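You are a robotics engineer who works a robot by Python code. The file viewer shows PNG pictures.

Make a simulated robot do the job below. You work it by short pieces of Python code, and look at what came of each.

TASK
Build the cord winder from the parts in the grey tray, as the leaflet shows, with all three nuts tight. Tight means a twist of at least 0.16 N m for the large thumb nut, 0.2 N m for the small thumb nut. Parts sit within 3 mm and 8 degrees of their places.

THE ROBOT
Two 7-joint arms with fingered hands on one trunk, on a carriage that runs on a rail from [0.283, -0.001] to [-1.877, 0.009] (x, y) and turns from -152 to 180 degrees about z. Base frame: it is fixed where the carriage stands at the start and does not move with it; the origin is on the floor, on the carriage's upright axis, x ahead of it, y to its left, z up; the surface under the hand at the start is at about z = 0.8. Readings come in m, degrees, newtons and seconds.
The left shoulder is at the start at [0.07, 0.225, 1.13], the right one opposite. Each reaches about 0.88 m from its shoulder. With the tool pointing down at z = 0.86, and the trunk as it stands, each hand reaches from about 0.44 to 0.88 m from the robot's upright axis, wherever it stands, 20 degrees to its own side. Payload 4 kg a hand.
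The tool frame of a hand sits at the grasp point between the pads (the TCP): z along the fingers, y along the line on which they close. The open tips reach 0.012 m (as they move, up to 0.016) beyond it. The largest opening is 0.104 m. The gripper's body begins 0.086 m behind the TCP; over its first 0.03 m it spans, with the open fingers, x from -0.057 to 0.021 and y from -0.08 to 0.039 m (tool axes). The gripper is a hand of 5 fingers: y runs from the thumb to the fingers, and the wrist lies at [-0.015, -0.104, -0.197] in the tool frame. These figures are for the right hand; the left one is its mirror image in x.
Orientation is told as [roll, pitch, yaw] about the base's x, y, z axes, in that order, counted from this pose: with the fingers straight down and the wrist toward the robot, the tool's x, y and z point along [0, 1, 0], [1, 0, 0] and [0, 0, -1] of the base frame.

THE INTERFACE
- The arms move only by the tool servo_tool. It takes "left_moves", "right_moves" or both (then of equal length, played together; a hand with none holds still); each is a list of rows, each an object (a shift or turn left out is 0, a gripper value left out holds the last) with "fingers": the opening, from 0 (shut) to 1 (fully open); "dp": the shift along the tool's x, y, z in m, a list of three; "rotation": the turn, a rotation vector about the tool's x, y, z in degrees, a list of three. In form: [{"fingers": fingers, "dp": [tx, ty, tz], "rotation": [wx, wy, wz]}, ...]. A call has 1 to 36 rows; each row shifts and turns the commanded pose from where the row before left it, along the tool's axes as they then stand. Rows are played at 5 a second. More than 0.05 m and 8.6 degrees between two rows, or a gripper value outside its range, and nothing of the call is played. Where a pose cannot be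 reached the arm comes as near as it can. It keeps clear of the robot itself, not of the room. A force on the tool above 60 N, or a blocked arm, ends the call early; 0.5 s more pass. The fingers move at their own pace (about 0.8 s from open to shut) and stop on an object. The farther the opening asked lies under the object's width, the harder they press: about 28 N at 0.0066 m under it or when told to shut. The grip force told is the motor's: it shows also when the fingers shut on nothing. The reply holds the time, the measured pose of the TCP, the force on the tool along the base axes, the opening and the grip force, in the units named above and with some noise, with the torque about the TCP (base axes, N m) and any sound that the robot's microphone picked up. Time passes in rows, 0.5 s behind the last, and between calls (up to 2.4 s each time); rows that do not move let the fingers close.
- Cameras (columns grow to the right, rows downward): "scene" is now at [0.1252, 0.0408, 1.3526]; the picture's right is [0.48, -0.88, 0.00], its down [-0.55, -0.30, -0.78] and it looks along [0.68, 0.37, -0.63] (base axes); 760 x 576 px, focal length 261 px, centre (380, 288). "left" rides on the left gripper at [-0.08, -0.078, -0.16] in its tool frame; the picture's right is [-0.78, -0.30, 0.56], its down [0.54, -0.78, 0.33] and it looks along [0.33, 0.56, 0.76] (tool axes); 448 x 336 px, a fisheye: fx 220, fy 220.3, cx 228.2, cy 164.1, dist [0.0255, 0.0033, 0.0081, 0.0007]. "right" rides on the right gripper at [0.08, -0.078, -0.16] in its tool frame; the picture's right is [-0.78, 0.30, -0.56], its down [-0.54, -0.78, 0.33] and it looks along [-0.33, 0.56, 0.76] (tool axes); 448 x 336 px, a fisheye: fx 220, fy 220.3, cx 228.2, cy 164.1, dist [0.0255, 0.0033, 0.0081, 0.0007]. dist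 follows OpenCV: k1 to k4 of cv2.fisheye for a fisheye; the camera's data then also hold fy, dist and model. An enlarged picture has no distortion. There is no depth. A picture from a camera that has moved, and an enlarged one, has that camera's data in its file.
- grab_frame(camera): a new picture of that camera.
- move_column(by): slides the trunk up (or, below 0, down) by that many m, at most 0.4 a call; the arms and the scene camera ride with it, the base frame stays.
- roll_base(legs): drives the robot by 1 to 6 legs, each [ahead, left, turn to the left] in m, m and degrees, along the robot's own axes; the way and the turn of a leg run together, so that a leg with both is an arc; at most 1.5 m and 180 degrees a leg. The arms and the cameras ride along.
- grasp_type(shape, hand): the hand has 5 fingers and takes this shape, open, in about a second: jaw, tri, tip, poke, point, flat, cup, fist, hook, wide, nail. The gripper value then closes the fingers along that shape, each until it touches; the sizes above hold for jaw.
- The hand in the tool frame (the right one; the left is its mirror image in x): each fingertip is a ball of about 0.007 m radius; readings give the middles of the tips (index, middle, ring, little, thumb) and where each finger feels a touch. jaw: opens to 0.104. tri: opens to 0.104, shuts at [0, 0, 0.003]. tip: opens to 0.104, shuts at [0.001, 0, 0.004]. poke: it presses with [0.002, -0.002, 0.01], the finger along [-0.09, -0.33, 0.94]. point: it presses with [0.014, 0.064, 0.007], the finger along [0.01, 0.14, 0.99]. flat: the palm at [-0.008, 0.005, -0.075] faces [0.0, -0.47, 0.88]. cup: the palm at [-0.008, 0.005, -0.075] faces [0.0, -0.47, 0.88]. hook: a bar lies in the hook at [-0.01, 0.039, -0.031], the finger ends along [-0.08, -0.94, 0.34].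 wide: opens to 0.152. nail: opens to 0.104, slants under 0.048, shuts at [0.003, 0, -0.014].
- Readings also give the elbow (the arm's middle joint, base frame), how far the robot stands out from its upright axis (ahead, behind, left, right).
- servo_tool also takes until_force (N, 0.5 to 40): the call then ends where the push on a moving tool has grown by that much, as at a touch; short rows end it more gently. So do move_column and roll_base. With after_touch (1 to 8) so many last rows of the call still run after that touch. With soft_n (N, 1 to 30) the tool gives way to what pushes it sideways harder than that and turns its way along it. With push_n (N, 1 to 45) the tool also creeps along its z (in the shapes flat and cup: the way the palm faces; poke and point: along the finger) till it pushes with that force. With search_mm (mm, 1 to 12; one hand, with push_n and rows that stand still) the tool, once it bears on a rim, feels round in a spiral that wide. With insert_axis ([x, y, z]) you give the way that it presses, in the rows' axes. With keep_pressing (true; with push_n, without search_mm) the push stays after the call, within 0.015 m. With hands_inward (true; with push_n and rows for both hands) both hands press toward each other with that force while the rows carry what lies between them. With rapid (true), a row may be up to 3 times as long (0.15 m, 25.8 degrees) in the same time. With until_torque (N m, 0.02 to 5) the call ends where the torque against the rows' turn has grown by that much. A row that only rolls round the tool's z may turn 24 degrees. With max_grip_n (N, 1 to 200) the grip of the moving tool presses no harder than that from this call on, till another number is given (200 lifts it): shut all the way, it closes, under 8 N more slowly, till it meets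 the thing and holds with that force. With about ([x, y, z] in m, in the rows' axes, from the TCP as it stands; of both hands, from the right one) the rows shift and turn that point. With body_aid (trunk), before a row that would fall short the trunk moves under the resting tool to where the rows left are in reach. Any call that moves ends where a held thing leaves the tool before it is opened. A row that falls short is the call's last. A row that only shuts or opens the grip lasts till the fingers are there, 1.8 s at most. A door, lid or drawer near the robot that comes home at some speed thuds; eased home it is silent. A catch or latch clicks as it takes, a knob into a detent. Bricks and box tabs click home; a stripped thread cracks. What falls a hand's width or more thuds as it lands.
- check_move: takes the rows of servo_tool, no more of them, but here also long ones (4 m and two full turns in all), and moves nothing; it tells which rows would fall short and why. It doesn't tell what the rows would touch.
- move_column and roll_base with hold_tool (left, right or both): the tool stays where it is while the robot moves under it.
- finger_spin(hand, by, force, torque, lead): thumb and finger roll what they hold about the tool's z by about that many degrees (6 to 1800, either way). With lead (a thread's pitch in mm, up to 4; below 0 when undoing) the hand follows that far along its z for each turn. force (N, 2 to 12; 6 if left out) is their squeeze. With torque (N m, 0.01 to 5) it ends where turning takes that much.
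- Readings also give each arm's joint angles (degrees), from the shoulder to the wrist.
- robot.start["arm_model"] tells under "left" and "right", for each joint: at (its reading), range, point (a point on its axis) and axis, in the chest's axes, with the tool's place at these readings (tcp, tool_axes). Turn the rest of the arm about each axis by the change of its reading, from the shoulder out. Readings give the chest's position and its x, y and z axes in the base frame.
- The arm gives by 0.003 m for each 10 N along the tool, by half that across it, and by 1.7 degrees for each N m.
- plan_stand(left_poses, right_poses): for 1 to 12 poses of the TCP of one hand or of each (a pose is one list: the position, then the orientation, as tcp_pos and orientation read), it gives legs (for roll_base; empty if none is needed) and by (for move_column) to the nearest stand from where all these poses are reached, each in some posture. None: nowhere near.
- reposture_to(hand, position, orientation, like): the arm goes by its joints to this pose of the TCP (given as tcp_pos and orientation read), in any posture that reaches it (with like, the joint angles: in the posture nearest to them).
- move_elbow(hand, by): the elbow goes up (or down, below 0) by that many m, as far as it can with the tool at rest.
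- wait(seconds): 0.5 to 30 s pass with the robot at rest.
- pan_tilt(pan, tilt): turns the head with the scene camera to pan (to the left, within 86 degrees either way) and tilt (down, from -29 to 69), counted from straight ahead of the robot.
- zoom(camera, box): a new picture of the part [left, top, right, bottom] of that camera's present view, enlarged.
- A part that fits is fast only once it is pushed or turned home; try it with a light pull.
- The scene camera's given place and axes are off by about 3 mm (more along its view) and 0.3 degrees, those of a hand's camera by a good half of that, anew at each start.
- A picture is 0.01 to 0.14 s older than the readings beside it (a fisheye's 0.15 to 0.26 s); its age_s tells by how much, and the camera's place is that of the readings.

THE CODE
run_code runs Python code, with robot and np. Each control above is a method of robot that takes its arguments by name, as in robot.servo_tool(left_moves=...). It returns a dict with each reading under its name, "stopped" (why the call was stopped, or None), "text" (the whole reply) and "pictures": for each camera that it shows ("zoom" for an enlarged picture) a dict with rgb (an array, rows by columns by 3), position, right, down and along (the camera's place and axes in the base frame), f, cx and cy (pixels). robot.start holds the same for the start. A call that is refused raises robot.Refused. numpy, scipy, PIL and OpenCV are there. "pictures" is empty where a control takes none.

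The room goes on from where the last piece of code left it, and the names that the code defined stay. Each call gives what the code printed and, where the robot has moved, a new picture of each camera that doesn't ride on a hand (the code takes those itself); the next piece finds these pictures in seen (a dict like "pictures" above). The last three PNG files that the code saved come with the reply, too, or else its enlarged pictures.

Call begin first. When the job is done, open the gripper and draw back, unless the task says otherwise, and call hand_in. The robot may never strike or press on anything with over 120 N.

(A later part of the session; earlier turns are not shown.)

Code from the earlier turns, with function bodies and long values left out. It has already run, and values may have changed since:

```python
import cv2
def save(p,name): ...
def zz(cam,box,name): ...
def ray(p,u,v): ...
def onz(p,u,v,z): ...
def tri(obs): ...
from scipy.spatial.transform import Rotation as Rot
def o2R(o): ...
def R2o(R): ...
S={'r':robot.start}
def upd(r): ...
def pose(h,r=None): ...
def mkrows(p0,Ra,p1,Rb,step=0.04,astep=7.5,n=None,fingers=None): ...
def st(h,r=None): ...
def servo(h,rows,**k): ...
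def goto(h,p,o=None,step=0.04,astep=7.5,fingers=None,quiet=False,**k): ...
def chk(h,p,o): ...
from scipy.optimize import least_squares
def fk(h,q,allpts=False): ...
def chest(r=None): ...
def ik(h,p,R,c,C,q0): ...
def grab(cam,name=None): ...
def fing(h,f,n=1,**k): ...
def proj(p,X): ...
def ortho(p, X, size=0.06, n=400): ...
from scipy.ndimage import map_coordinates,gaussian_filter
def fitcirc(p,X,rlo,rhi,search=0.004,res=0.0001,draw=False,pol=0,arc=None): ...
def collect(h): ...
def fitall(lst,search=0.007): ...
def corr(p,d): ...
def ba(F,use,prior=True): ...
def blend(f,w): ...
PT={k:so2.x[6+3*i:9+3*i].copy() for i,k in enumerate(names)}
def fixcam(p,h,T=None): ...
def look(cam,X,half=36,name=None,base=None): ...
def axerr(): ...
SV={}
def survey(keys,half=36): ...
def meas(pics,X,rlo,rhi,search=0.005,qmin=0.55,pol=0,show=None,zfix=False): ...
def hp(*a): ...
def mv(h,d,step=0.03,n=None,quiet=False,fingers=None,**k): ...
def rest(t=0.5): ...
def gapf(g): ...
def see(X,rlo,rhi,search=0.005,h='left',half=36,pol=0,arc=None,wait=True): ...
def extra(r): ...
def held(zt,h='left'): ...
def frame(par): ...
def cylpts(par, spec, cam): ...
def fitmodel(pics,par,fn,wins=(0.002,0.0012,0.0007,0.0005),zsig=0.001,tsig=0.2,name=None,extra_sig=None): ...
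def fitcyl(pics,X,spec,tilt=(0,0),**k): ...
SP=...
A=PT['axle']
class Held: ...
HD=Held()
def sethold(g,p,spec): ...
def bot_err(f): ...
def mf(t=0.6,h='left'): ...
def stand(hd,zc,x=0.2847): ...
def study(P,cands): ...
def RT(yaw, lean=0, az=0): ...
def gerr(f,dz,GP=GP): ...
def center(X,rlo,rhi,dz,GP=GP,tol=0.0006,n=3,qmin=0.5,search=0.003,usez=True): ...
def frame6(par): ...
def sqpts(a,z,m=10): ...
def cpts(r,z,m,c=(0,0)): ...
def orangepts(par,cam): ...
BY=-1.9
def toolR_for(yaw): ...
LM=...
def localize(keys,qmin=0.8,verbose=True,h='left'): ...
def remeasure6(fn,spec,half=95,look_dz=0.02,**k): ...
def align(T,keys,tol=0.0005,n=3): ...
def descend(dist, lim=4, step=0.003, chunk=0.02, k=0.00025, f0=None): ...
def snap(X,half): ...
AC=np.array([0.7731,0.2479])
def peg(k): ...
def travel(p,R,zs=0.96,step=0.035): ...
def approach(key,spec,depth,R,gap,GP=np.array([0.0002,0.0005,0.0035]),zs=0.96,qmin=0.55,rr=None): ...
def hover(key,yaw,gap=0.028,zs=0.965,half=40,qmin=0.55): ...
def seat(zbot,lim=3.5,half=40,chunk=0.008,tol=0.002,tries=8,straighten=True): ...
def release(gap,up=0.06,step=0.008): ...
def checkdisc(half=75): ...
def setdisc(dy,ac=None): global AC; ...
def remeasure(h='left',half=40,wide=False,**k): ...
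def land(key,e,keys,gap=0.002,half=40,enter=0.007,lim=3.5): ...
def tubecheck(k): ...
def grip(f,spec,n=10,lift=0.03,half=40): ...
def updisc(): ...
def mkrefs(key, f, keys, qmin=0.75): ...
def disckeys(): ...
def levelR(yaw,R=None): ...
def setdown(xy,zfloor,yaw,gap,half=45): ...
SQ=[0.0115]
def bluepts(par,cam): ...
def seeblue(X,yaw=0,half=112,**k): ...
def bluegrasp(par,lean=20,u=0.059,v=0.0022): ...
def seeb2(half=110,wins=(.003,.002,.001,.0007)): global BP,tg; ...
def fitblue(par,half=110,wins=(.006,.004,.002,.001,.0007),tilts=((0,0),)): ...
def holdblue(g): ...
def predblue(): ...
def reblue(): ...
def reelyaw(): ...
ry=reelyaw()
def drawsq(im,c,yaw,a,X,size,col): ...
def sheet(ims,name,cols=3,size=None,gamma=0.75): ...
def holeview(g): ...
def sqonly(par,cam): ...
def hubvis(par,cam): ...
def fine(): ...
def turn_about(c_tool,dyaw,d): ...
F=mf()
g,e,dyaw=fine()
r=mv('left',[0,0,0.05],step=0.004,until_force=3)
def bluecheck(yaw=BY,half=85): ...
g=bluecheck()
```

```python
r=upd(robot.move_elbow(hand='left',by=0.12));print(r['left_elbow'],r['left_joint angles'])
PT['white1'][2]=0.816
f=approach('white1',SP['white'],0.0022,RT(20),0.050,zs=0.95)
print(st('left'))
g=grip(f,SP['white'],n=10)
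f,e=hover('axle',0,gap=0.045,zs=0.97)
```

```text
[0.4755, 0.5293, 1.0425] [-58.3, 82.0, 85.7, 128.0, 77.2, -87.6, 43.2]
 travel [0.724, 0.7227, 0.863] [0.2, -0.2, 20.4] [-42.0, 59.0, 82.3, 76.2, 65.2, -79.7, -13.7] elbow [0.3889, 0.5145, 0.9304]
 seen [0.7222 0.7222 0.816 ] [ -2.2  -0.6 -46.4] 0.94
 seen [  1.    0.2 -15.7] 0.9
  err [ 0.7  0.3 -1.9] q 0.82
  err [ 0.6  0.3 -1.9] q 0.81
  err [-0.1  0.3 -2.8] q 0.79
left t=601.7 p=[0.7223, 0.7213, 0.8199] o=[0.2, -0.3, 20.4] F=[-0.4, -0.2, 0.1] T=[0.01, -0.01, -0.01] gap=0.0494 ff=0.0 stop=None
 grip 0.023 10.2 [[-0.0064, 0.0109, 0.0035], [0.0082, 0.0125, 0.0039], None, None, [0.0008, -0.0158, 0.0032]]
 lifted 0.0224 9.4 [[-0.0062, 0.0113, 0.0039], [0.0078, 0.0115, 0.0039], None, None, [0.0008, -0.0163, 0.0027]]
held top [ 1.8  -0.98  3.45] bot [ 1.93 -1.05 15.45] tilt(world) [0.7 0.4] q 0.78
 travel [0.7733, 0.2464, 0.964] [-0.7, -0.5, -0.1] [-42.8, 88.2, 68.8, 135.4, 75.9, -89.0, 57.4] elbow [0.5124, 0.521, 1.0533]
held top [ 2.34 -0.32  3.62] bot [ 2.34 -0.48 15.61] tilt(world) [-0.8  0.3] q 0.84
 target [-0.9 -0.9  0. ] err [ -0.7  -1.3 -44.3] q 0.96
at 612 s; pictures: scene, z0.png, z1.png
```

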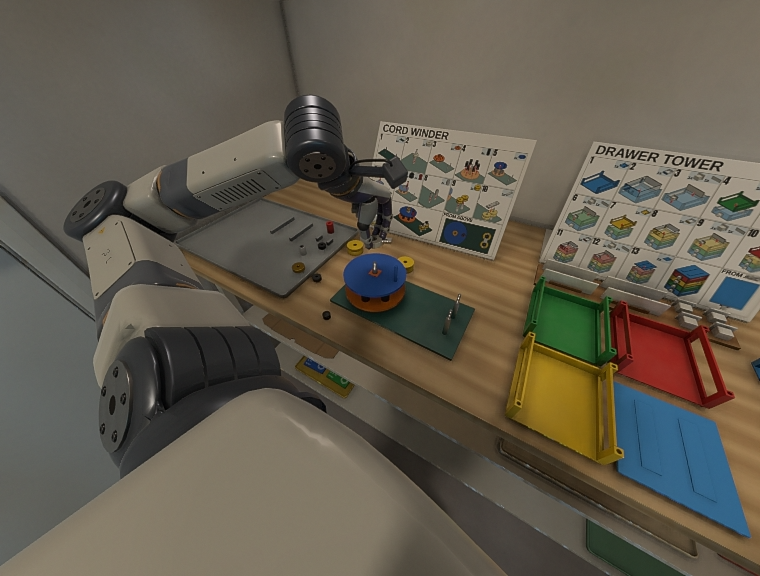

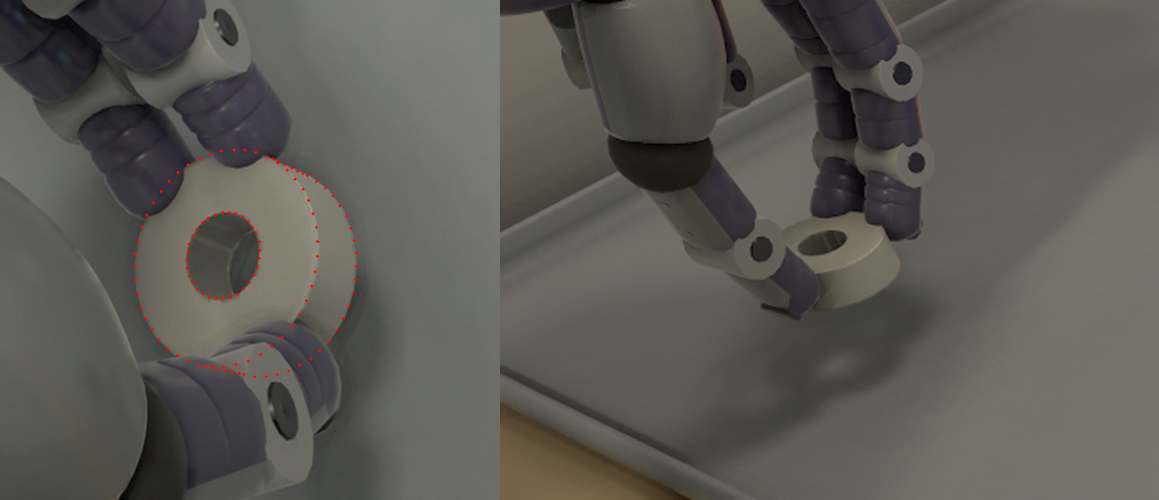

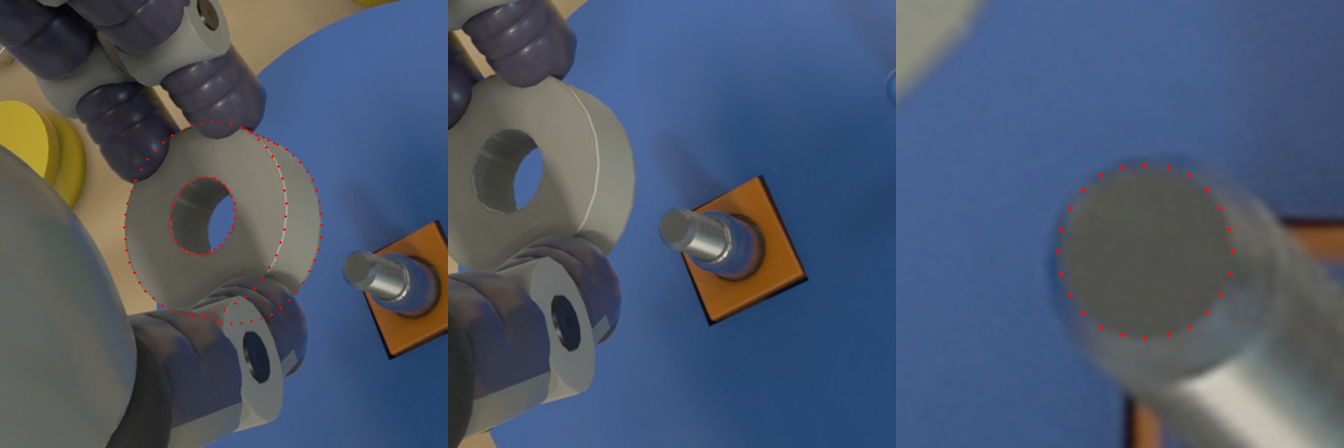

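```python
PT['pin']=g0=np.array([AC[0]+.0521*np.sin(np.radians(-1.5)),AC[1]-.0521,0.916]);LM['pin']=(.0018,.0022)
refs=mkrefs('axle',f,['pin','yel1','yel2','post1','post2'])
mv('left',[e[0],e[1],e[2]+0.003],step=0.01,quiet=True)
rest();g=remeasure();e=align(PT['Ltarget'],refs,tol=0.0008)
r=mv('left',[0,0,e[2]-0.0125],step=0.002,until_force=3);assert not r['stopped']
for i in range(3):
    g=remeasure();fa=see(A,*LM['axle'],search=0.003);e=bot_err(fa);print((e*1000).round(1),fa['q'])
    if np.hypot(*e[:2])<0.0005: break
    mv('left',[e[0],e[1],0],quiet=True)
zb=seat(0.8745,straighten=False)
```

```text
refs [('Lpin', array([-1.3, -0.4])), ('Lyel2', array([-1.5, -0.7])), ('Lpost1', array([-1. ,  0.3])), ('Lpost2', array([-0.6,  0.3]))]
held top [ 2.22 -0.37  3.44] bot [ 2.3  -0.81 15.43] tilt(world) [-0.4  1.6] q 0.84
  align err [ 0.6  1.6 -5.4] 4
  align err [-0.7 -0.1 -5.3] 4
left t=617.6 p=[0.7737, 0.2456, 0.9073] o=[-0.8, -0.5, -0.1] F=[0.6, 0.5, 0.4] T=[0.01, 0.01, 0.0] gap=0.0231 ff=10.0 stop=None
held top [ 2.18 -0.08  3.55] bot [ 2.03 -0.4  15.54] tilt(world) [-1.5  1. ] q 0.79
[-0.6 -0.2 12.4] 0.625
held top [ 2.19 -0.07  3.58] bot [ 2.06 -0.39 15.57] tilt(world) [-1.4  0.9] q 0.81
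[-0.6 -0.5 12.3] 0.5416666666666666
held top [ 2.1  -0.33  3.52] bot [ 1.89 -0.58 15.52] tilt(world) [-1.7  0.7] q 0.8
[ 0.3  0.3 12.5] 0.75
held top [ 2.11 -0.34  3.55] bot [ 1.89 -0.61 15.55] tilt(world) [-1.8  0.7] q 0.81
  bottom 0.8843 F [1.69 1.61 3.22] 
held top [ 1.47 -0.71  2.66] bot [ 2.08 -0.98 14.64] tilt(world) [2.2 0.6] q 0.77
  bottom 0.8758 F [1.   0.56 0.51] 
held top [ 2.02 -0.43  3.12] bot [ 2.13 -0.69 15.11] tilt(world) [-0.2  0.7] q 0.82
  bottom 0.8748 F [1.81 2.93 2.06] 
held top [ 2.31 -0.43  2.75] bot [ 2.73 -0.37 14.75] tilt(world) [ 1.3 -0.9] q 0.81
at 625 s; pictures: scene, z1.png
```

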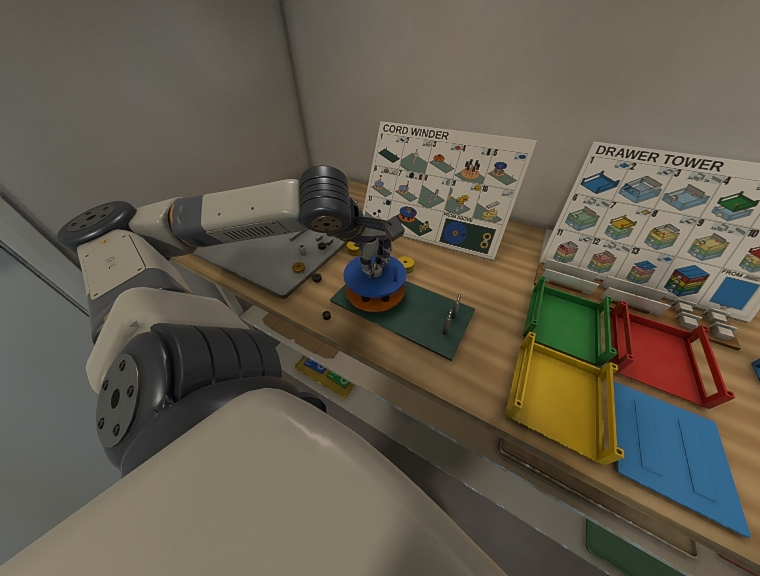

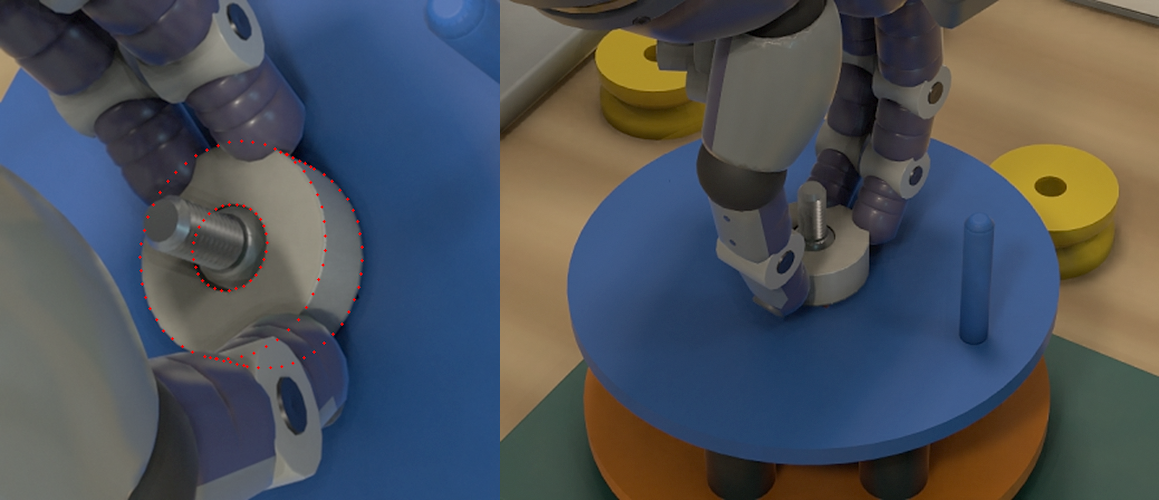

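```python
release(0.046,up=0.07)
SP['brass']=(.0162,.00425,.012)
PT['brass']=np.array([0.7504,0.4681,0.8165])
f=approach('brass',SP['brass'],0.003,RT(0),0.050,zs=0.95,qmin=0.4,rr=(.0157,.0166))
print(st('left'))
r=mv('left',[0,0,-0.005],step=0.001,until_force=2.5);F=mf();print(F)
mv('left',[0,0,0.0005+max(0,F[2])*0.0003])
f=center(PT['brass'],.004,.0045,-0.003,qmin=0.4);print(f['rel'])
sheet([f['p'],f['im'],look('scene',PT['brass'],25)],'z1.png',size=448)
```

```text
opened 0.0463 None
 travel [0.7494, 0.4677, 0.8632] [0.0, 0.3, 0.2] [-38.5, 51.6, 68.8, 118.9, 68.0, -85.9, 5.9] elbow [0.3739, 0.4955, 0.8941]
 seen [0.7503 0.4689 0.8165] [  0.6   0.7 -46.1] 0.47
 seen [ -1.    0.8 -17.7] 0.43
  err [-0.5 -0.4 -0. ] q 0.46
  err [ 0.6  0.3 -0.3] q 0.46
  err [-1.4  0.1  0.5] q 0.46
left t=641.9 p=[0.7503, 0.469, 0.8169] o=[0.0, 0.2, 0.2] F=[-0.3, 0.9, 0.0] T=[0.01, 0.02, 0.0] gap=0.0489 ff=0.1 stop=None
left t=643.1 p=[0.75, 0.4695, 0.8165] o=[0.1, -0.1, 0.1] F=[0.1, -0.8, 1.6] T=[0.01, 0.0, -0.01] gap=0.0491 ff=0.1 stop=stopped in row 4 (left hand): the force on the tool changed by as much as was asked; the commanded pose now lies on the row's line, as far along as the tool got
[ 0.04 -0.32  0.38]
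left t=644.0 p=[0.7498, 0.4694, 0.8162] o=[0.1, -0.1, 0.2] F=[0.0, 0.5, 0.5] T=[0.02, -0.03, 0.02] gap=0.0497 ff=0.2 stop=None
  err [ 0.7 -1.1  0.9] q 0.6
  err [-0.1  0.6  1. ] q 0.71
[ 0.0008771  -0.00013302 -0.00049714]
at 646 s; pictures: scene, z1.png
```

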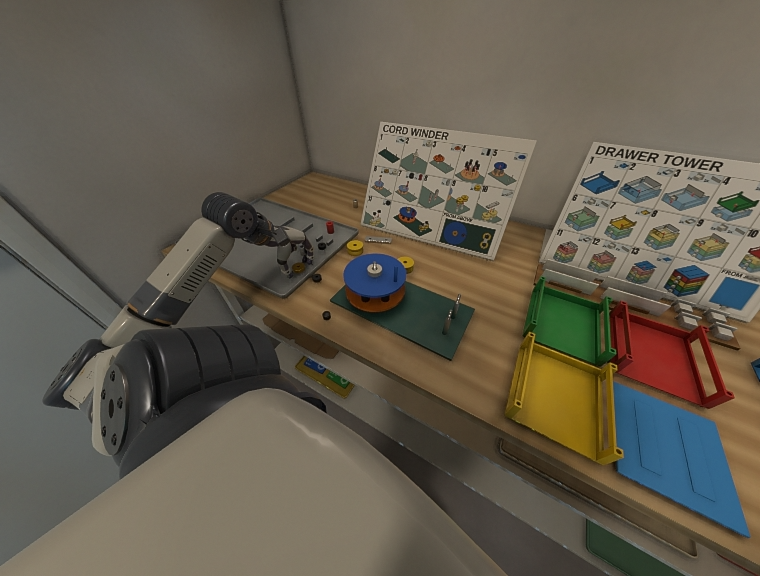

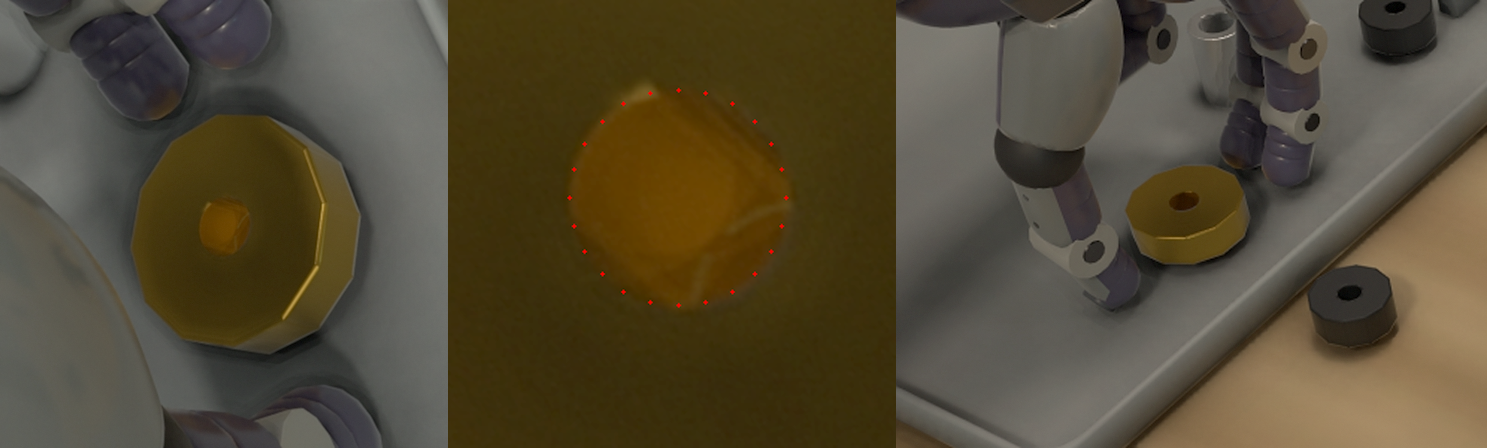

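```python
NUT=[.0159,.00425,.012]
def nutpts(par,cam):
    a,ri,h=NUT;R=frame6(par);v=R.T@(cam-par[:3]);az=np.arctan2(v[1],v[0]);L=[cpts(ri,0,20)];t=np.array([-.6,-.2,.2,.6])*a*np.tan(np.pi/12)
    k0=NUT_K0[0] if NUT_K0[0] is not None else int(round(az/(np.pi/6)))
    for k in range(12):
        c,s_=np.cos(k*np.pi/6),np.sin(k*np.pi/6);n=np.array([c,s_,0]);u=np.array([-s_,c,0])
        L.append((n*a+t[:,None]*u,np.tile(u,(4,1))))
        if min((k-k0)%12,(k0-k)%12)<=2: L.append((n*a+t[:,None]*u+[0,0,-h],np.tile(u,(4,1))))
    return np.vstack([l[0] for l in L])@R.T+par[:3],np.vstack([l[1] for l in L])@R.T
NUT_K0=[None]
def fitnut(p,X,tilts=((0,0),),yaws=(0,7.5,15,22.5),**k):
    best=None;v=p['position']-X;az=np.arctan2(v[1],v[0])
    for t in tilts:
        for y in yaws:
            NUT_K0[0]=int(round((az-np.radians(y))/(np.pi/6)))
            g=fitmodel([p],np.r_[X,np.radians(t),np.radians(y)],nutpts,**k)
            if best is None or g['q']>best['q']: best=g
    best['p']=p;return best
p=f['p']
for a in (.0157,.0159,.0161,.0163):
  for h in (.011,.012,.013):
    NUT[:]=[a,.00425,h];g=fitnut(p,f['C'],zsig=0.0002,tsig=0.003);print(a,h,g['C'].round(4),np.degrees(g['par'][3:]).round(1),round(g['q'],2))
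```

```text
0.0157 0.011 [0.7484 0.4654 0.8229] [-0.  -0.  25.6] 0.88
0.0157 0.012 [0.7496 0.467  0.8203] [-0.  -1.6 27.9] 0.75
0.0157 0.013 [0.7486 0.4657 0.8224] [-0.  -0.  26.5] 0.7
0.0159 0.011 [0.7496 0.4669 0.8204] [-1.7 -0.  -1.8] 0.86
0.0159 0.012 [0.7506 0.4681 0.8181] [-0.  -1.6 -3. ] 0.83
0.0159 0.013 [0.7513 0.4689 0.8165] [ 0.  -2.5 -3.4] 0.7
0.0161 0.011 [0.7501 0.4673 0.8193] [-0.  -0.  23.9] 0.88
0.0161 0.012 [0.7514 0.4689 0.8165] [-0.  -1.6 -2.1] 0.82
0.0161 0.013 [0.7514 0.4689 0.8165] [-0.1 -1.5 -2.6] 0.75
0.0163 0.011 [0.7513 0.4688 0.8168] [-1.9 -0.  -2.2] 0.86
0.0163 0.012 [0.7515 0.4689 0.8165] [-0.  -0.  -1.9] 0.74
0.0163 0.013 [0.7514 0.4688 0.8165] [-0. -0. 28.] 0.74
at 646 s; pictures: none, as the robot has not moved
```

```python
def fitmodel(pics,par,fn,wins=(0.002,0.0012,0.0007,0.0005),zsig=0.001,tsig=0.2,name=None):
    par=np.array(par,float);p0=par.copy();Gs=[cv2.GaussianBlur(np.sqrt(np.asarray(p['rgb']).astype(np.float32)+4),(0,0),1.0) for p in pics]
    for w in wins:
        obs=[]
        for p,g in zip(pics,Gs):
            P,T=fn(par,np.array(p['position']));uv=proj(p,P);t=proj(p,P+T*1e-4)-uv;t/=np.linalg.norm(t,axis=1)[:,None]+1e-12;n=np.c_[-t[:,1],t[:,0]]
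            sc=p['f']/((P.mean(0)-p['position'])@p['along']);k=max(2.5,w*sc);d=np.arange(-k,k+.01,.5)
            xy=uv[:,None,:]+d[None,:,None]*n[:,None,:]
            val=np.stack([map_coordinates(g[:,:,c],[xy[...,1],xy[...,0]],order=1,mode='nearest') for c in range(3)],-1)
            gr=np.linalg.norm(np.gradient(val,axis=1),axis=2);gw=gr*np.exp(-0.5*(d/k)**2)[None]
            j=gw.argmax(1);s_=gr[np.arange(len(j)),j];ok=(j>0)&(j<len(d)-1)&(s_>0.025)
            obs.append((p,uv+d[j][:,None]*n,n,ok*np.minimum(1,s_/0.08),sc))
        fs=max(0.12,w*200)
        def raw(x): return np.concatenate([((proj(p,fn(x,np.array(p['position']))[0])-e)*n).sum(1)*wt/sc*1000 for p,e,n,wt,sc in obs])
        def res(x):
            r=raw(x);return np.r_[np.sign(r)*fs*np.sqrt(np.log1p((r/fs)**2)),(x[2]-p0[2])/zsig*0.3,(x[3]-p0[3])/tsig*0.3,(x[4]-p0[4])/tsig*0.3]
        par=least_squares(res,par,x_scale=[1e-3]*3+[0.03]*(len(par)-3)).x
    wt=np.concatenate([o[3] for o in obs]);rr=raw(par);q=float(((np.abs(rr)<0.25)&(wt>0.4)).mean());ims=[]
    for p in pics:
        im=np.array(p['rgb']).copy();P,_=fn(par,np.array(p['position']))
        for u,v in proj(p,P): cv2.circle(im,(int(round(u)),int(round(v))),1,(255,0,0),-1)
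        ims.append(im)
    return dict(par=par,C=par[:3],axis=frame(par)[:,2],tilt=np.degrees(par[3:5]),q=q,ims=ims)
X,fs=meas(SV['brass']+[p],PT['brass'],.004,.0045,show='brass hole',search=0.002)
for a in (.016,.0162,.0164,.0166):
  for h in (.010,.011,.012):
    NUT[:]=[a,.00425,h];Xz=f['C'].copy();Xz=onz(p,*f['uv'],0.8045+h);g=fitnut(p,Xz,yaws=(-2,),zsig=0.00005,tsig=0.001);print(a,h,g['C'].round(4),np.degrees(g['par'][3:]).round(1),round(g['q'],2))
```

```text
brass hole [0.75   0.4683 0.8187] r [4.27 4.33 4.25] q [0.46 0.57 0.46 0.85 0.71] err [0.5 0.9 0.8]
0.016 0.01 [0.7521 0.4698 0.8145] [ 0.  -0.  -0.8] 0.55
0.016 0.011 [0.7516 0.4693 0.8155] [ 0.  -0.  -1.5] 0.72
0.016 0.012 [0.7513 0.4689 0.8165] [-0. -0. -2.] 0.73
0.0162 0.01 [0.752  0.4699 0.8145] [ 0.  -0.  -1.7] 0.7
0.0162 0.011 [0.7517 0.4693 0.8155] [-0.  -0.  -1.9] 0.75
0.0162 0.012 [0.7515 0.469  0.8165] [-0.  -0.  -1.6] 0.81
0.0164 0.01 [0.7522 0.4697 0.8145] [-0.   0.  -2.5] 0.62
0.0164 0.011 [0.7519 0.4692 0.8155] [-0.  -0.  -1.7] 0.89
0.0164 0.012 [0.7514 0.4688 0.8165] [-0.  -0.  -1.9] 0.69
0.0166 0.01 [0.7521 0.4695 0.8145] [ 0.  -0.  -1.7] 0.88
0.0166 0.011 [0.7519 0.4693 0.8155] [-0.   0.  -2.5] 0.9
0.0166 0.012 [0.7513 0.4687 0.8165] [-0.   0.  -3.3] 0.76
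at 646 s; pictures: none, as the robot has not moved
```

```python
NUT[:]=[.0164,.00425,.011];SP['brass']=(.0164,.00425,.011)
gn=fitnut(p,onz(p,*f['uv'],0.8155),yaws=(-2,),zsig=0.00005,tsig=0.001)
def holdnut(g):
    sethold(g,g['p'],tuple(NUT));HD.R=g['p']['tool'][1].T@frame6(g['par'])
_remeasure_cyl=remeasure
def remeasure(h='left',half=40,wide=False,**k):
    if not getattr(HD,'nut',False): return _remeasure_cyl(h,half,wide,**k)
    p0,R=pose(h);p=look(h,p0+R@(HD.top+HD.bot)/2,half=half);tp,tR=p['tool'];Rn=tR@HD.R;ax=Rn[:,2]
    t=np.degrees([-ax[1],ax[0]]);y=np.degrees(np.arctan2(Rn[1,0],Rn[0,0]))
    g=fitnut(p,tp+tR@HD.top,tilts=(t,),yaws=(y,),zsig=0.0007)
    if wide or g['q']<0.6:
        for dy in (0,-.002,.002):
            g2=fitnut(p,tp+tR@(HD.top+[0,dy,0]),tilts=(t,),yaws=(y,y+10,y-10),zsig=0.0007,wins=(.003,.002,.0012,.0007,.0005))
            if g2['q']>g['q']+.01: g=g2
    holdnut(g);return g
def gripnut(gn,n=12):
    holdnut(gn);HD.nut=True
    r=fing('left',0,max_grip_n=n);r=rest(0.8);print(' grip',r['left_finger_gap'],r['left_finger_force'],r.get('left_touch'))
    r=mv('left',[0,0,0.03],step=0.008,quiet=True);r=rest();print(' lifted',r['left_finger_gap'],r['left_finger_force'],r.get('left_touch'),r['left_mean force'])
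    g=remeasure(wide=True);sheet(g['ims']+[look('scene',pose('left')[0],25)],'z0.png',size=500);assert g['q']>0.55
gripnut(gn)
f,e=hover('axle',60,gap=0.048,zs=0.975)
```

```text
held top [1.4  0.41 0.5 ] bot [ 1.38  0.39 11.5 ] tilt(world) [-0. -0.] q 0.89
 grip 0.0248 8.7 [[-0.0059, 0.0132, 0.0041], [0.0074, 0.0128, 0.0044], None, None, [-0.0001, -0.017, 0.0028]]
 lifted 0.0239 12.4 [[-0.0058, 0.0127, 0.0041], [0.0096, 0.0133, 0.0041], None, None, [0.0012, -0.0172, 0.0028]] [-0.23, 0.09, -0.58]
held top [ 2.74 -0.2   1.  ] bot [ 2.37 -0.22 11.99] tilt(world) [-1.9  0. ] q 0.84
 travel [0.7761, 0.2464, 0.9658] [2.1, 0.2, 59.8] [-38.4, 115.3, 53.7, 127.4, 84.9, -112.3, 125.1] elbow [0.5963, 0.4566, 1.1686]
held top [ 2.78 -0.12  1.37] bot [ 3.06 -0.54 12.36] tilt(world) [-0.3  4.3] q 0.75
held top [ 2.99 -0.2   1.45] bot [ 3.07 -0.61 12.44] tilt(world) [-0.3 -1.2] q 0.78
 target [ 0.2 -0.5  0. ] err [  1.3  -0.3 -47.4] q 0.71
at 656 s; pictures: scene, z0.png, z1.png
```

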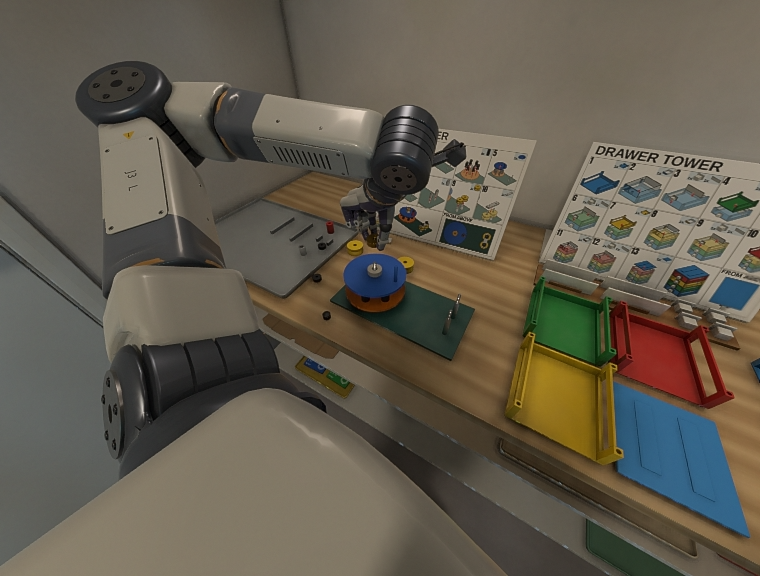

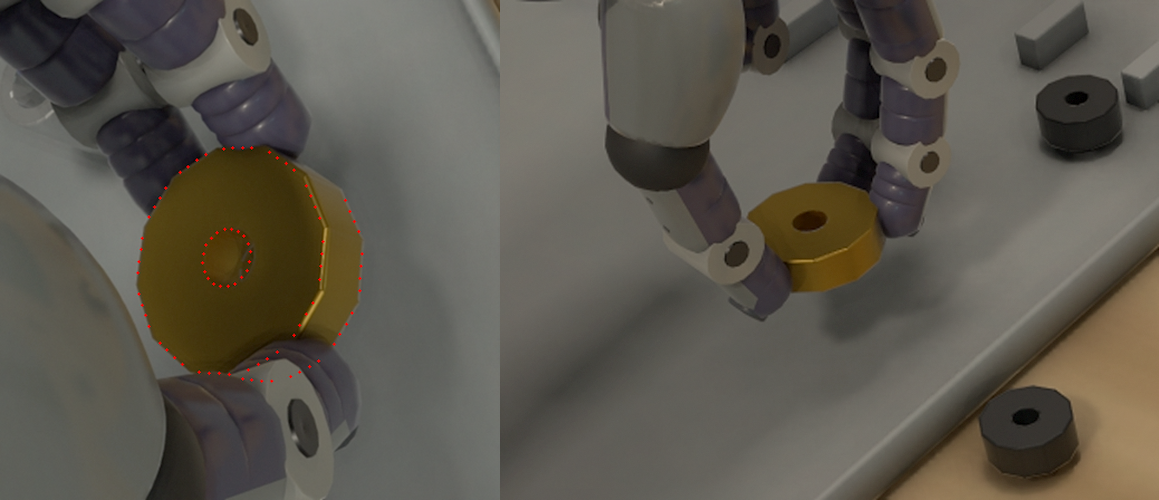

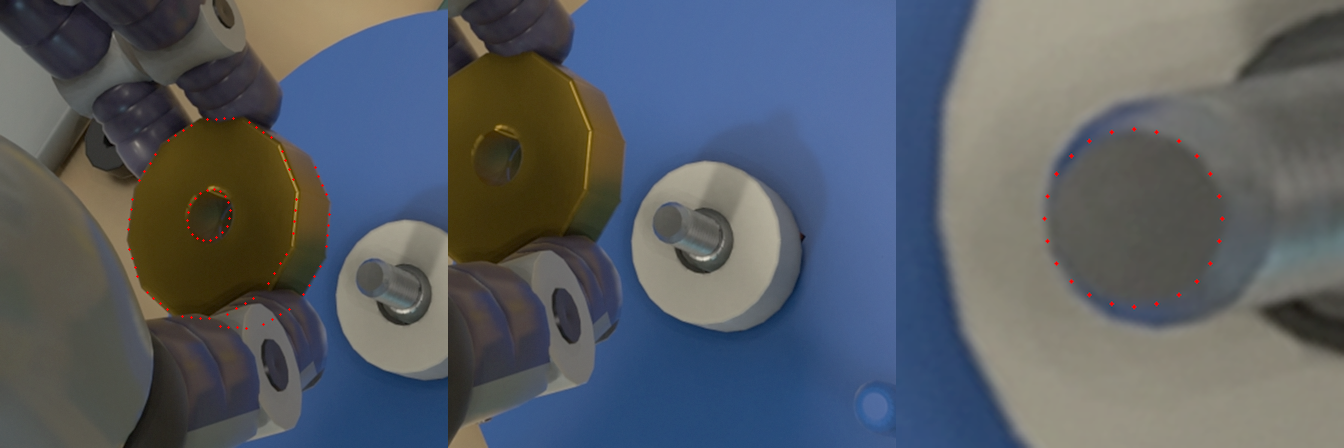

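```python
PT['wtop']=np.array([A[0],A[1],0.8865]);LM['wtop']=(.0157,.0163)
refs=mkrefs('axle',f,['pin','wtop','yel1','yel2','post1','post2'])
mv('left',[e[0],e[1],e[2]+0.003],step=0.01,quiet=True)
rest();g=remeasure();e=align(PT['Ltarget'],refs,tol=0.0004,n=4)
for i in range(8):
    r=mv('left',[0,0,-0.001],quiet=True);F=mf();g=remeasure();tp,tR,obs=localize(refs,verbose=False);e=PT['Ltarget']-(tp+tR@HD.bot);print('   F',F,'err',(e*1000).round(1),len(obs))
    if F[2]>1.2: break
    if e[2]<0.0005 and np.hypot(*e[:2])>0.0005: mv('left',[e[0],e[1],0],quiet=True)
sheet(g['ims']+[look('scene',A,20)],'z1.png',size=576)
```

```text
refs [('Lpin', array([-0.3, -0.4])), ('Lwtop', array([-0.6, -0.5])), ('Lyel1', array([-0.2, -1.4])), ('Lyel2', array([-0.2, -0.7])), ('Lpost1', array([ 0.1, -0.2]))]
held top [ 2.84 -0.39  1.65] bot [ 2.8  -0.53 12.65] tilt(world) [ 0.6 -2.4] q 0.67
  align err [-0.1 -0.1 -1.9] 3
held top [2.87 0.   1.95] bot [ 2.79 -0.2  12.95] tilt(world) [ 0.2 -2.5] q 0.64
   F [-0.01 -0.1  -0.95] err [-0.3 -0.5 -0.1] 3
held top [2.95 0.12 2.27] bot [ 2.88  0.04 13.27] tilt(world) [ 0.8 -2.8] q 0.66
   F [-0.08 -0.16 -0.59] err [-0.9  0.3  0.3] 3
held top [2.58 0.51 2.36] bot [ 2.630e+00 -1.000e-02  1.334e+01] tilt(world) [-0.9 -1.1] q 0.74
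   F [-0.17 -0.48 -0.51] err [ 0.1 -0.   0.5] 3
held top [2.56 0.64 2.29] bot [ 2.79  0.14 13.27] tilt(world) [-0.3 -0.3] q 0.73
   F [ 0.39 -0.3   1.62] err [ 0.2 -0.2  0.8] 3
at 666 s; pictures: scene, z1.png
```

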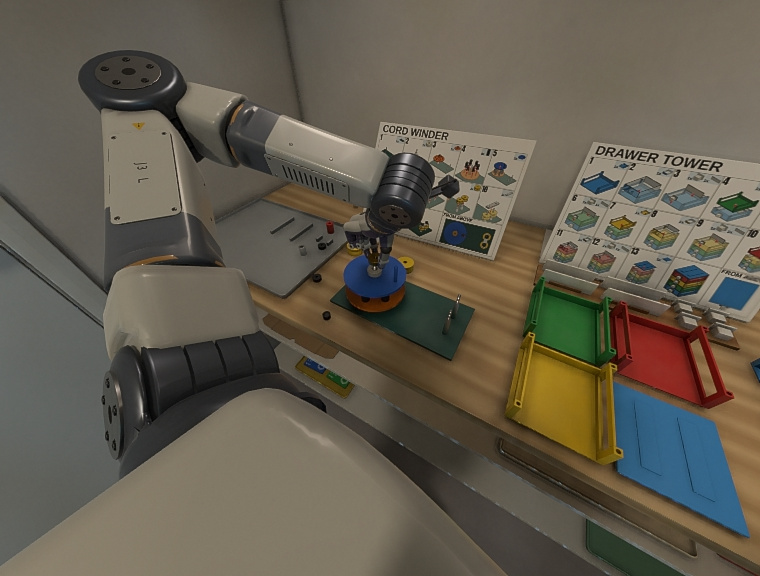

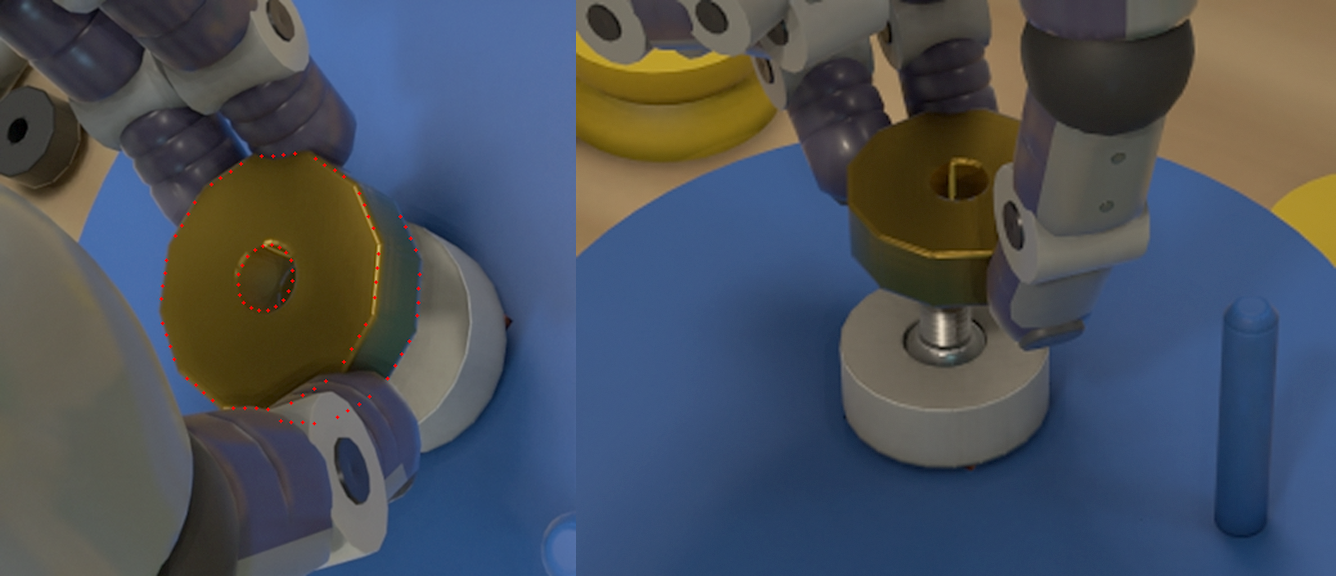

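```python
def shiftcam(p,d):
    q=dict(p);q['position']=np.array(p['position'])+d;return q
SOFF=np.array([0.0,-0.001,-0.006])
def scenefix(keys,verbose=True):
    global SOFF
    b=grab('scene');obs=[]
    for k in keys:
        p=look('scene',PT[k],half=24,base=b);f=fitcirc(shiftcam(p,SOFF),PT[k],*LM[k],search=0.004)
        if verbose: print('   ',k,((f['C']-PT[k])[:2]*1000).round(1),round(f['q'],2))
        if f['q']>0.6: obs.append((k,p,f['uv']))
    def res(x):
        o=[]
        for k,p,uv in obs:
            c,d=ray(p,*uv);v=PT[k]-c-x;o+=list((v-d*(v@d))/0.0003)
        return np.r_[o,(x-SOFF)/0.002]
    so=least_squares(res,SOFF,x_scale=1e-3,loss='soft_l1');SOFF=so.x;print('  scene offset',(SOFF*1000).round(1),'res',(so.fun[:-3]*0.3).round(1));return SOFF
scenefix(['Lpin','Lyel1','Lyel2','Lpost1','post2']);scenefix(['Lpin','Lyel1','Lyel2','Lpost1','post2'])
ps=shiftcam(look('scene',A,half=14),SOFF)
tp,tR,obs=localize(refs);ph=look('left',held(0.005),half=40);ph=shiftcam(ph,tp-ph['tool'][0])
im=np.array(ps['rgb']).copy()
for r_,z in ((.004,.890),(.004,.897),(.016,.8865),(.016,.8745)):
    P,_=cpts(r_,z,36,c=PT['Ltarget'][:2])
    for u,v in proj(ps,P): cv2.circle(im,(int(u),int(v)),1,(0,255,0),-1)
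Rn=tR@HD.R;par=np.r_[tp+tR@HD.top,-Rn[1,2],Rn[0,2],np.arctan2(Rn[1,0],Rn[0,0])];NUT_K0[0]=None
g2=fitmodel([ph,ps],par,nutpts,zsig=0.003,wins=(.003,.002,.0012,.0007,.0005));print(((g2['C']-PT['Ltarget'])*1000).round(1),g2['tilt'].round(1),g2['q'],(tR.T@(g2['C']-tp)*1000).round(1))
sheet([im]+g2['ims'],'z1.png',size=520)
```

```text
Lpin [-3.8  1.5] 0.42
    Lyel1 [-0.3  0.9] 0.6
    Lyel2 [0.8 0.8] 0.83
    Lpost1 [-3.9 -0.8] 0.42
    post2 [0.4 0.7] 0.79
  scene offset [-0.  -1.6 -6.5] res [-0.1  0.  -0.1  0.1 -0.   0.1]
    Lpin [-0.8  0.3] 0.93
    Lyel1 [-0.9 -0.1] 0.61
    Lyel2 [ 0.2 -0. ] 0.82
    Lpost1 [-0.2  0.2] 0.86
    post2 [-0.1 -0. ] 0.76
  scene offset [ 0.2 -1.8 -6.4] res [ 0.3 -0.3  0.2  0.2 -0.   0.3 -0.3  0.2 -0.2 -0.1 -0.1 -0.1 -0.1  0.1
 -0.1]
    Lpin [0.6 0.7] 1.0
    Lwtop [0.8 0.8] 0.4
    Lyel1 [1.2 1. ] 0.96
    Lyel2 [1.1 0.6] 1.0
   shift [-0.72 -0.4  -0.55] [-0.    0.05  0.03] 3
[ 0.3 -2.4 13.6] [-0.8 -0.9] 0.5852272727272727 [ 0.7 -1.2 -1.2]
at 666 s; pictures: scene, z1.png
```

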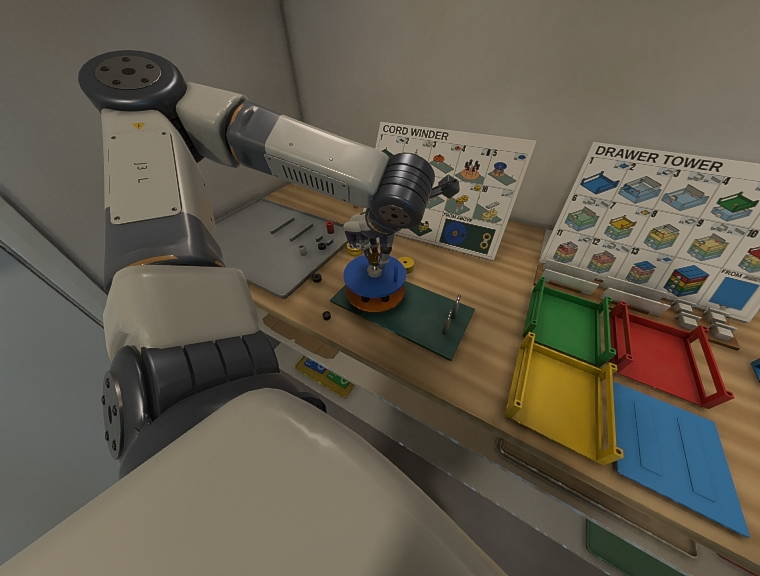

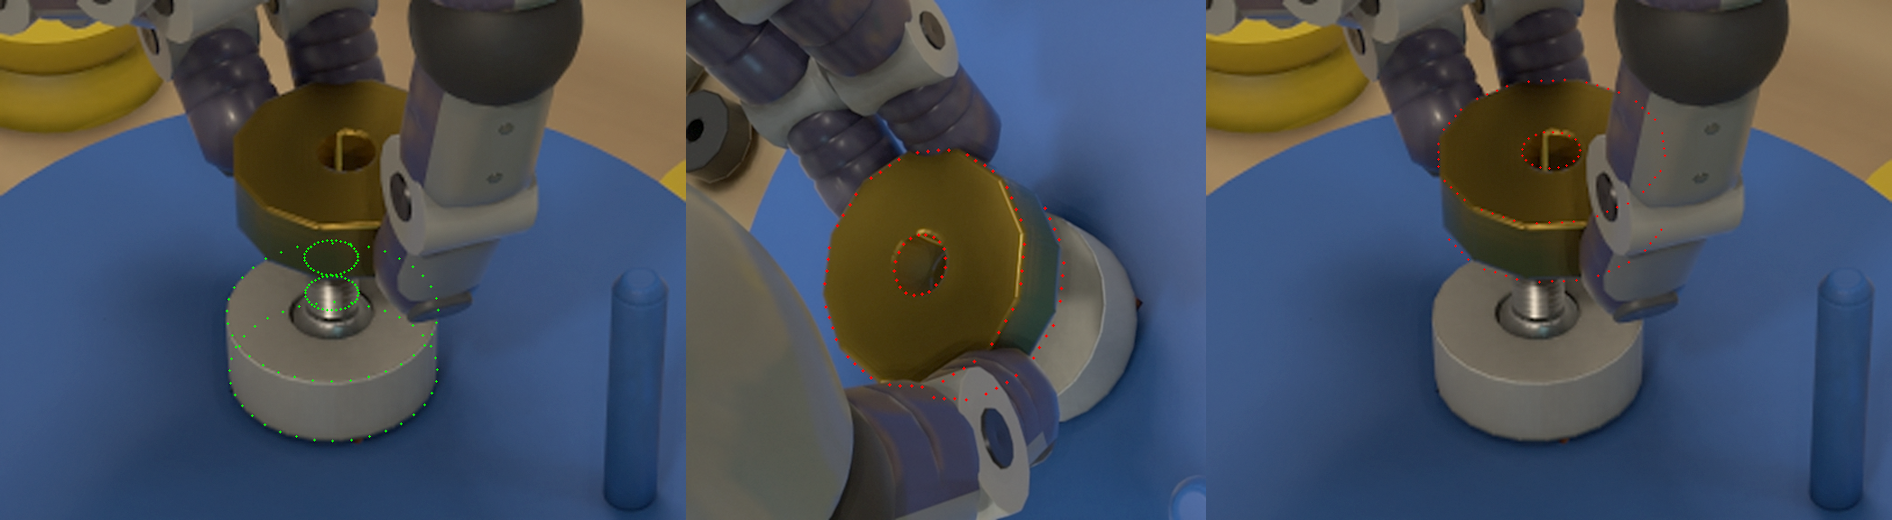

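```python
NUT[:]=[.0161,.00425,.0108];HT=[0.0136]
def twoview(refs,srefs,T,half=14,show=True):
    tp,tR,obs=localize(refs,verbose=False);ph=look('left',held(0.005),half=40);ph=shiftcam(ph,tp-ph['tool'][0]);ph['tool']=(tp,tR)
    scenefix(srefs,verbose=False);ps=shiftcam(look('scene',T+[0,0,0.003],half=half),SOFF)
    Rn=tR@HD.R;par=np.r_[tp+tR@HD.top,-Rn[1,2],Rn[0,2],np.arctan2(Rn[1,0],Rn[0,0])];NUT_K0[0]=None
    g=fitmodel([ph,ps],par,nutpts,zsig=0.003,wins=(.002,.0012,.0007,.0005));g['p']=ph
    HD.top=tR.T@(g['C']-tp);HD.R=tR.T@frame6(g['par']);HD.ax=HD.R[:,2];HD.bot=HD.top-HD.ax*HT[0]
    e=T-(tp+tR@HD.bot);print('  top',(HD.top*1000).round(1),'tilt',g['tilt'].round(1),'yaw',np.degrees(g['par'][5]).round(1),'q',round(g['q'],2),'err',(e*1000).round(1))
    if show: sheet(g['ims'],'z1.png',size=560)
    return g,e
HD.top=tR.T@(g2['C']-tp);HD.R=tR.T@frame6(g2['par'])
srefs=['Lpin','Lyel1','Lyel2','Lpost1','post2'];refs=['Lpin','Lyel1','Lyel2','Lpost1']
mv('left',[0,0,0.002],quiet=True)
for i in range(4):
    g,e=twoview(refs,srefs,PT['Ltarget'])
    if np.hypot(*e[:2])<0.0004: break
    mv('left',[e[0],e[1],0],quiet=True)
for i in range(7):
    r=mv('left',[0,0,-0.001],quiet=True);F=mf();g,e=twoview(refs,srefs,PT['Ltarget']);print('   F',F)
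    if F[2]>1.2: break
    if e[2]<0.0005 and np.hypot(*e[:2])>0.0005: mv('left',[e[0],e[1],0],quiet=True)
```

```text
scene offset [ 0.2 -1.6 -6.6] res [ 0.3 -0.1  0.3 -0.2  0.1 -0.2 -0.  -0.  -0. ]
  top [ 1.6 -1.2 -1.1] tilt [-2.4 -2.8] yaw 61.5 q 0.69 err [-0.8  1.9 -1.1]
  scene offset [ 0.5 -1.6 -6.8] res [ 0.4 -0.3  0.3 -0.2  0.2 -0.2 -0.1  0.  -0.1]
  top [ 1.5 -1.2 -1.2] tilt [-2.1 -2.8] yaw 59.8 q 0.68 err [ 0.1  0.2 -0.8]
  scene offset [ 0.4 -1.8 -6.8] res [ 0.4 -0.2  0.3 -0.2  0.3 -0.2  0.  -0.1 -0.  -0.1  0.1 -0. ]
  top [ 1.4 -1.4 -0.8] tilt [-0.5 -2. ] yaw 61.1 q 0.66 err [ 0.2 -0.   0.7]
   F [ 0.04  0.02 -0.87]
  scene offset [ 0.4 -1.8 -6.7] res [ 0.4 -0.2  0.3 -0.3  0.3 -0.2  0.  -0.1 -0.  -0.   0.1 -0. ]
  top [ 1.6 -1.4 -0.9] tilt [-0.6 -1.9] yaw 61.1 q 0.72 err [ 0.4 -0.1  0.6]
   F [-0.28 -0.01 -0.78]
  scene offset [ 0.4 -1.8 -6.7] res [ 0.3 -0.2  0.3 -0.2  0.2 -0.2 -0.  -0.1 -0.  -0.1  0.1 -0. ]
  top [ 1.7 -1.3 -0.9] tilt [-1.1 -2.2] yaw 61.3 q 0.63 err [ 0.2 -0.   2.2]
   F [-0.17 -0.08 -0.58]
  scene offset [ 0.5 -1.6 -6.9] res [ 0.3 -0.2  0.3 -0.2  0.2 -0.1 -0.1  0.  -0.1]
  top [ 1.5 -1.6 -1.4] tilt [-0.7 -2.3] yaw 59.2 q 0.65 err [0.7 0.4 3.2]
   F [ 0.79  0.49 -0.73]
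  scene offset [ 0.2 -1.6 -6.7] res [-0.1  0.1 -0.1  0.1 -0.1  0.1]
  top [ 1.1 -1.7 -1.2] tilt [-0. -2.] yaw 61.4 q 0.68 err [0.5 0.3 4.6]
   F [ 0.54 -0.26 -0.96]
  scene offset [ 0.3 -1.8 -6.7] res [ 0.4 -0.2  0.3 -0.3  0.3 -0.2 -0.  -0.1 -0.  -0.   0.1 -0. ]
  top [ 1.4 -1.6 -0.8] tilt [ 0.4 -1.7] yaw 62.6 q 0.65 err [ 0.6 -0.   5.2]
   F [ 0.01 -0.02 -0.61]
  scene offset [ 0.5 -1.7 -6.9] res [ 0.4 -0.2  0.3 -0.2  0.2 -0.2 -0.1  0.  -0.1]
  top [ 1.8 -1.5 -1. ] tilt [-0.1 -1.6] yaw 61.0 q 0.69 err [ 0.7 -0.4  6.3]
   F [-0.05 -0.08 -0.59]
at 680 s; pictures: scene, z1.png
```

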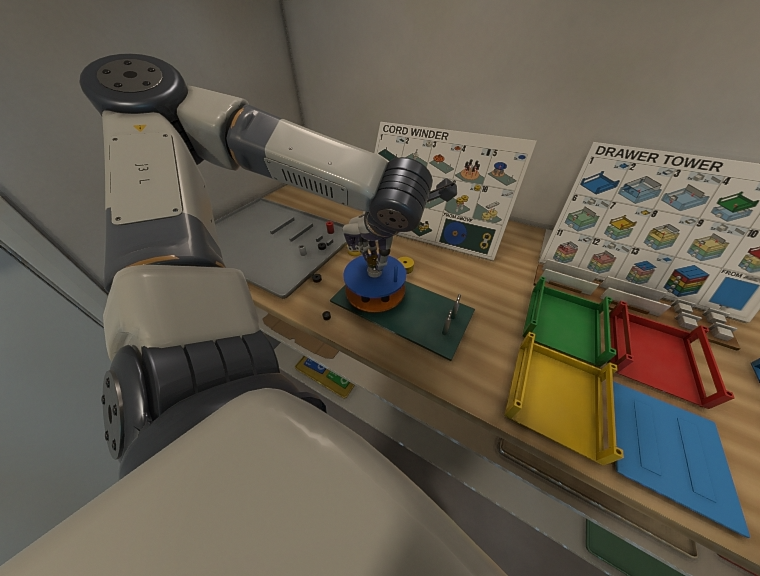

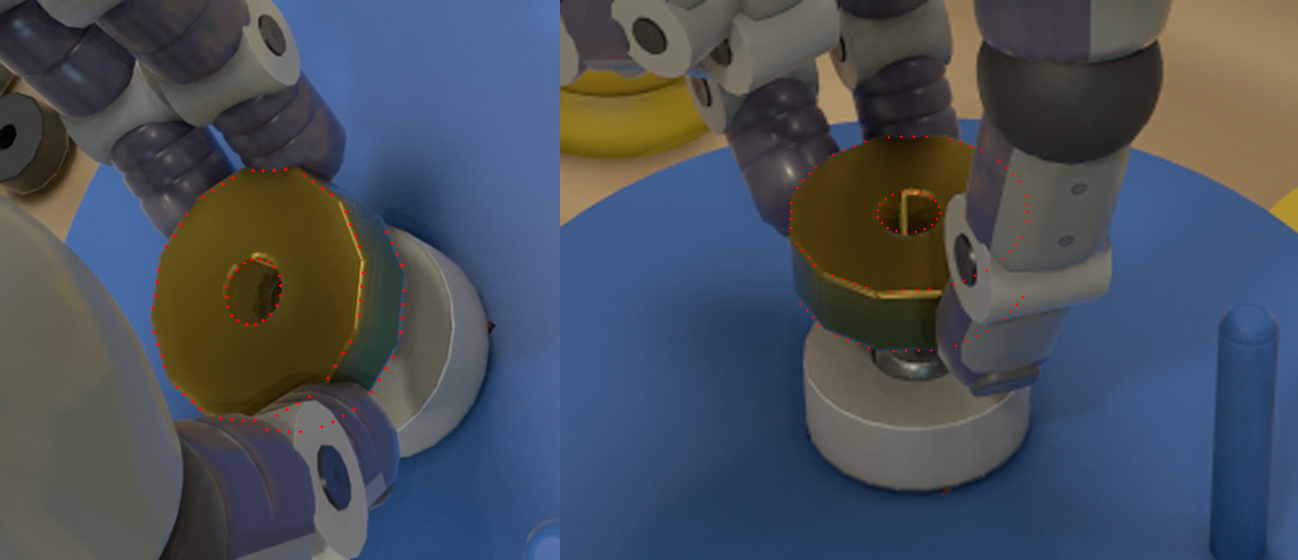

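```python
for i in range(10):
    r=mv('left',[0.0002 if i==0 else 0,0,-0.001],quiet=True);F=mf();print(S['r']['left_tcp_pos'],F,[k for k in extra(r) if 'touch' not in k and 'mean' not in k])
    if F[2]>2: break
g,e=twoview(refs,srefs,PT['Ltarget'])
```

```text
[0.7748, 0.2476, 0.9098] [ 0.08  0.17 -0.74] []
[0.775, 0.2477, 0.9092] [-0.06  0.34 -0.92] []
[0.7752, 0.2478, 0.9076] [-0.2   0.35 -0.72] []
[0.7754, 0.2473, 0.9056] [ 0.03 -0.06 -1.27] []
[0.7757, 0.2487, 0.9052] [ 0.34 -0.49 -1.27] []
[0.7757, 0.2486, 0.9048] [ 0.13 -0.08  1.77] []
[0.7755, 0.2488, 0.9047] [ 1.3  -1.24  3.06] []
  scene offset [ 0.5 -1.6 -6.9] res [ 0.3 -0.2  0.2 -0.2  0.2 -0.1 -0.1 -0.  -0.1]
  top [ 1.8 -1.4 -1. ] tilt [-0.2 -1.6] yaw 61.0 q 0.57 err [ 0.3 -0.5 11.6]
at 688 s; pictures: scene, z1.png
```

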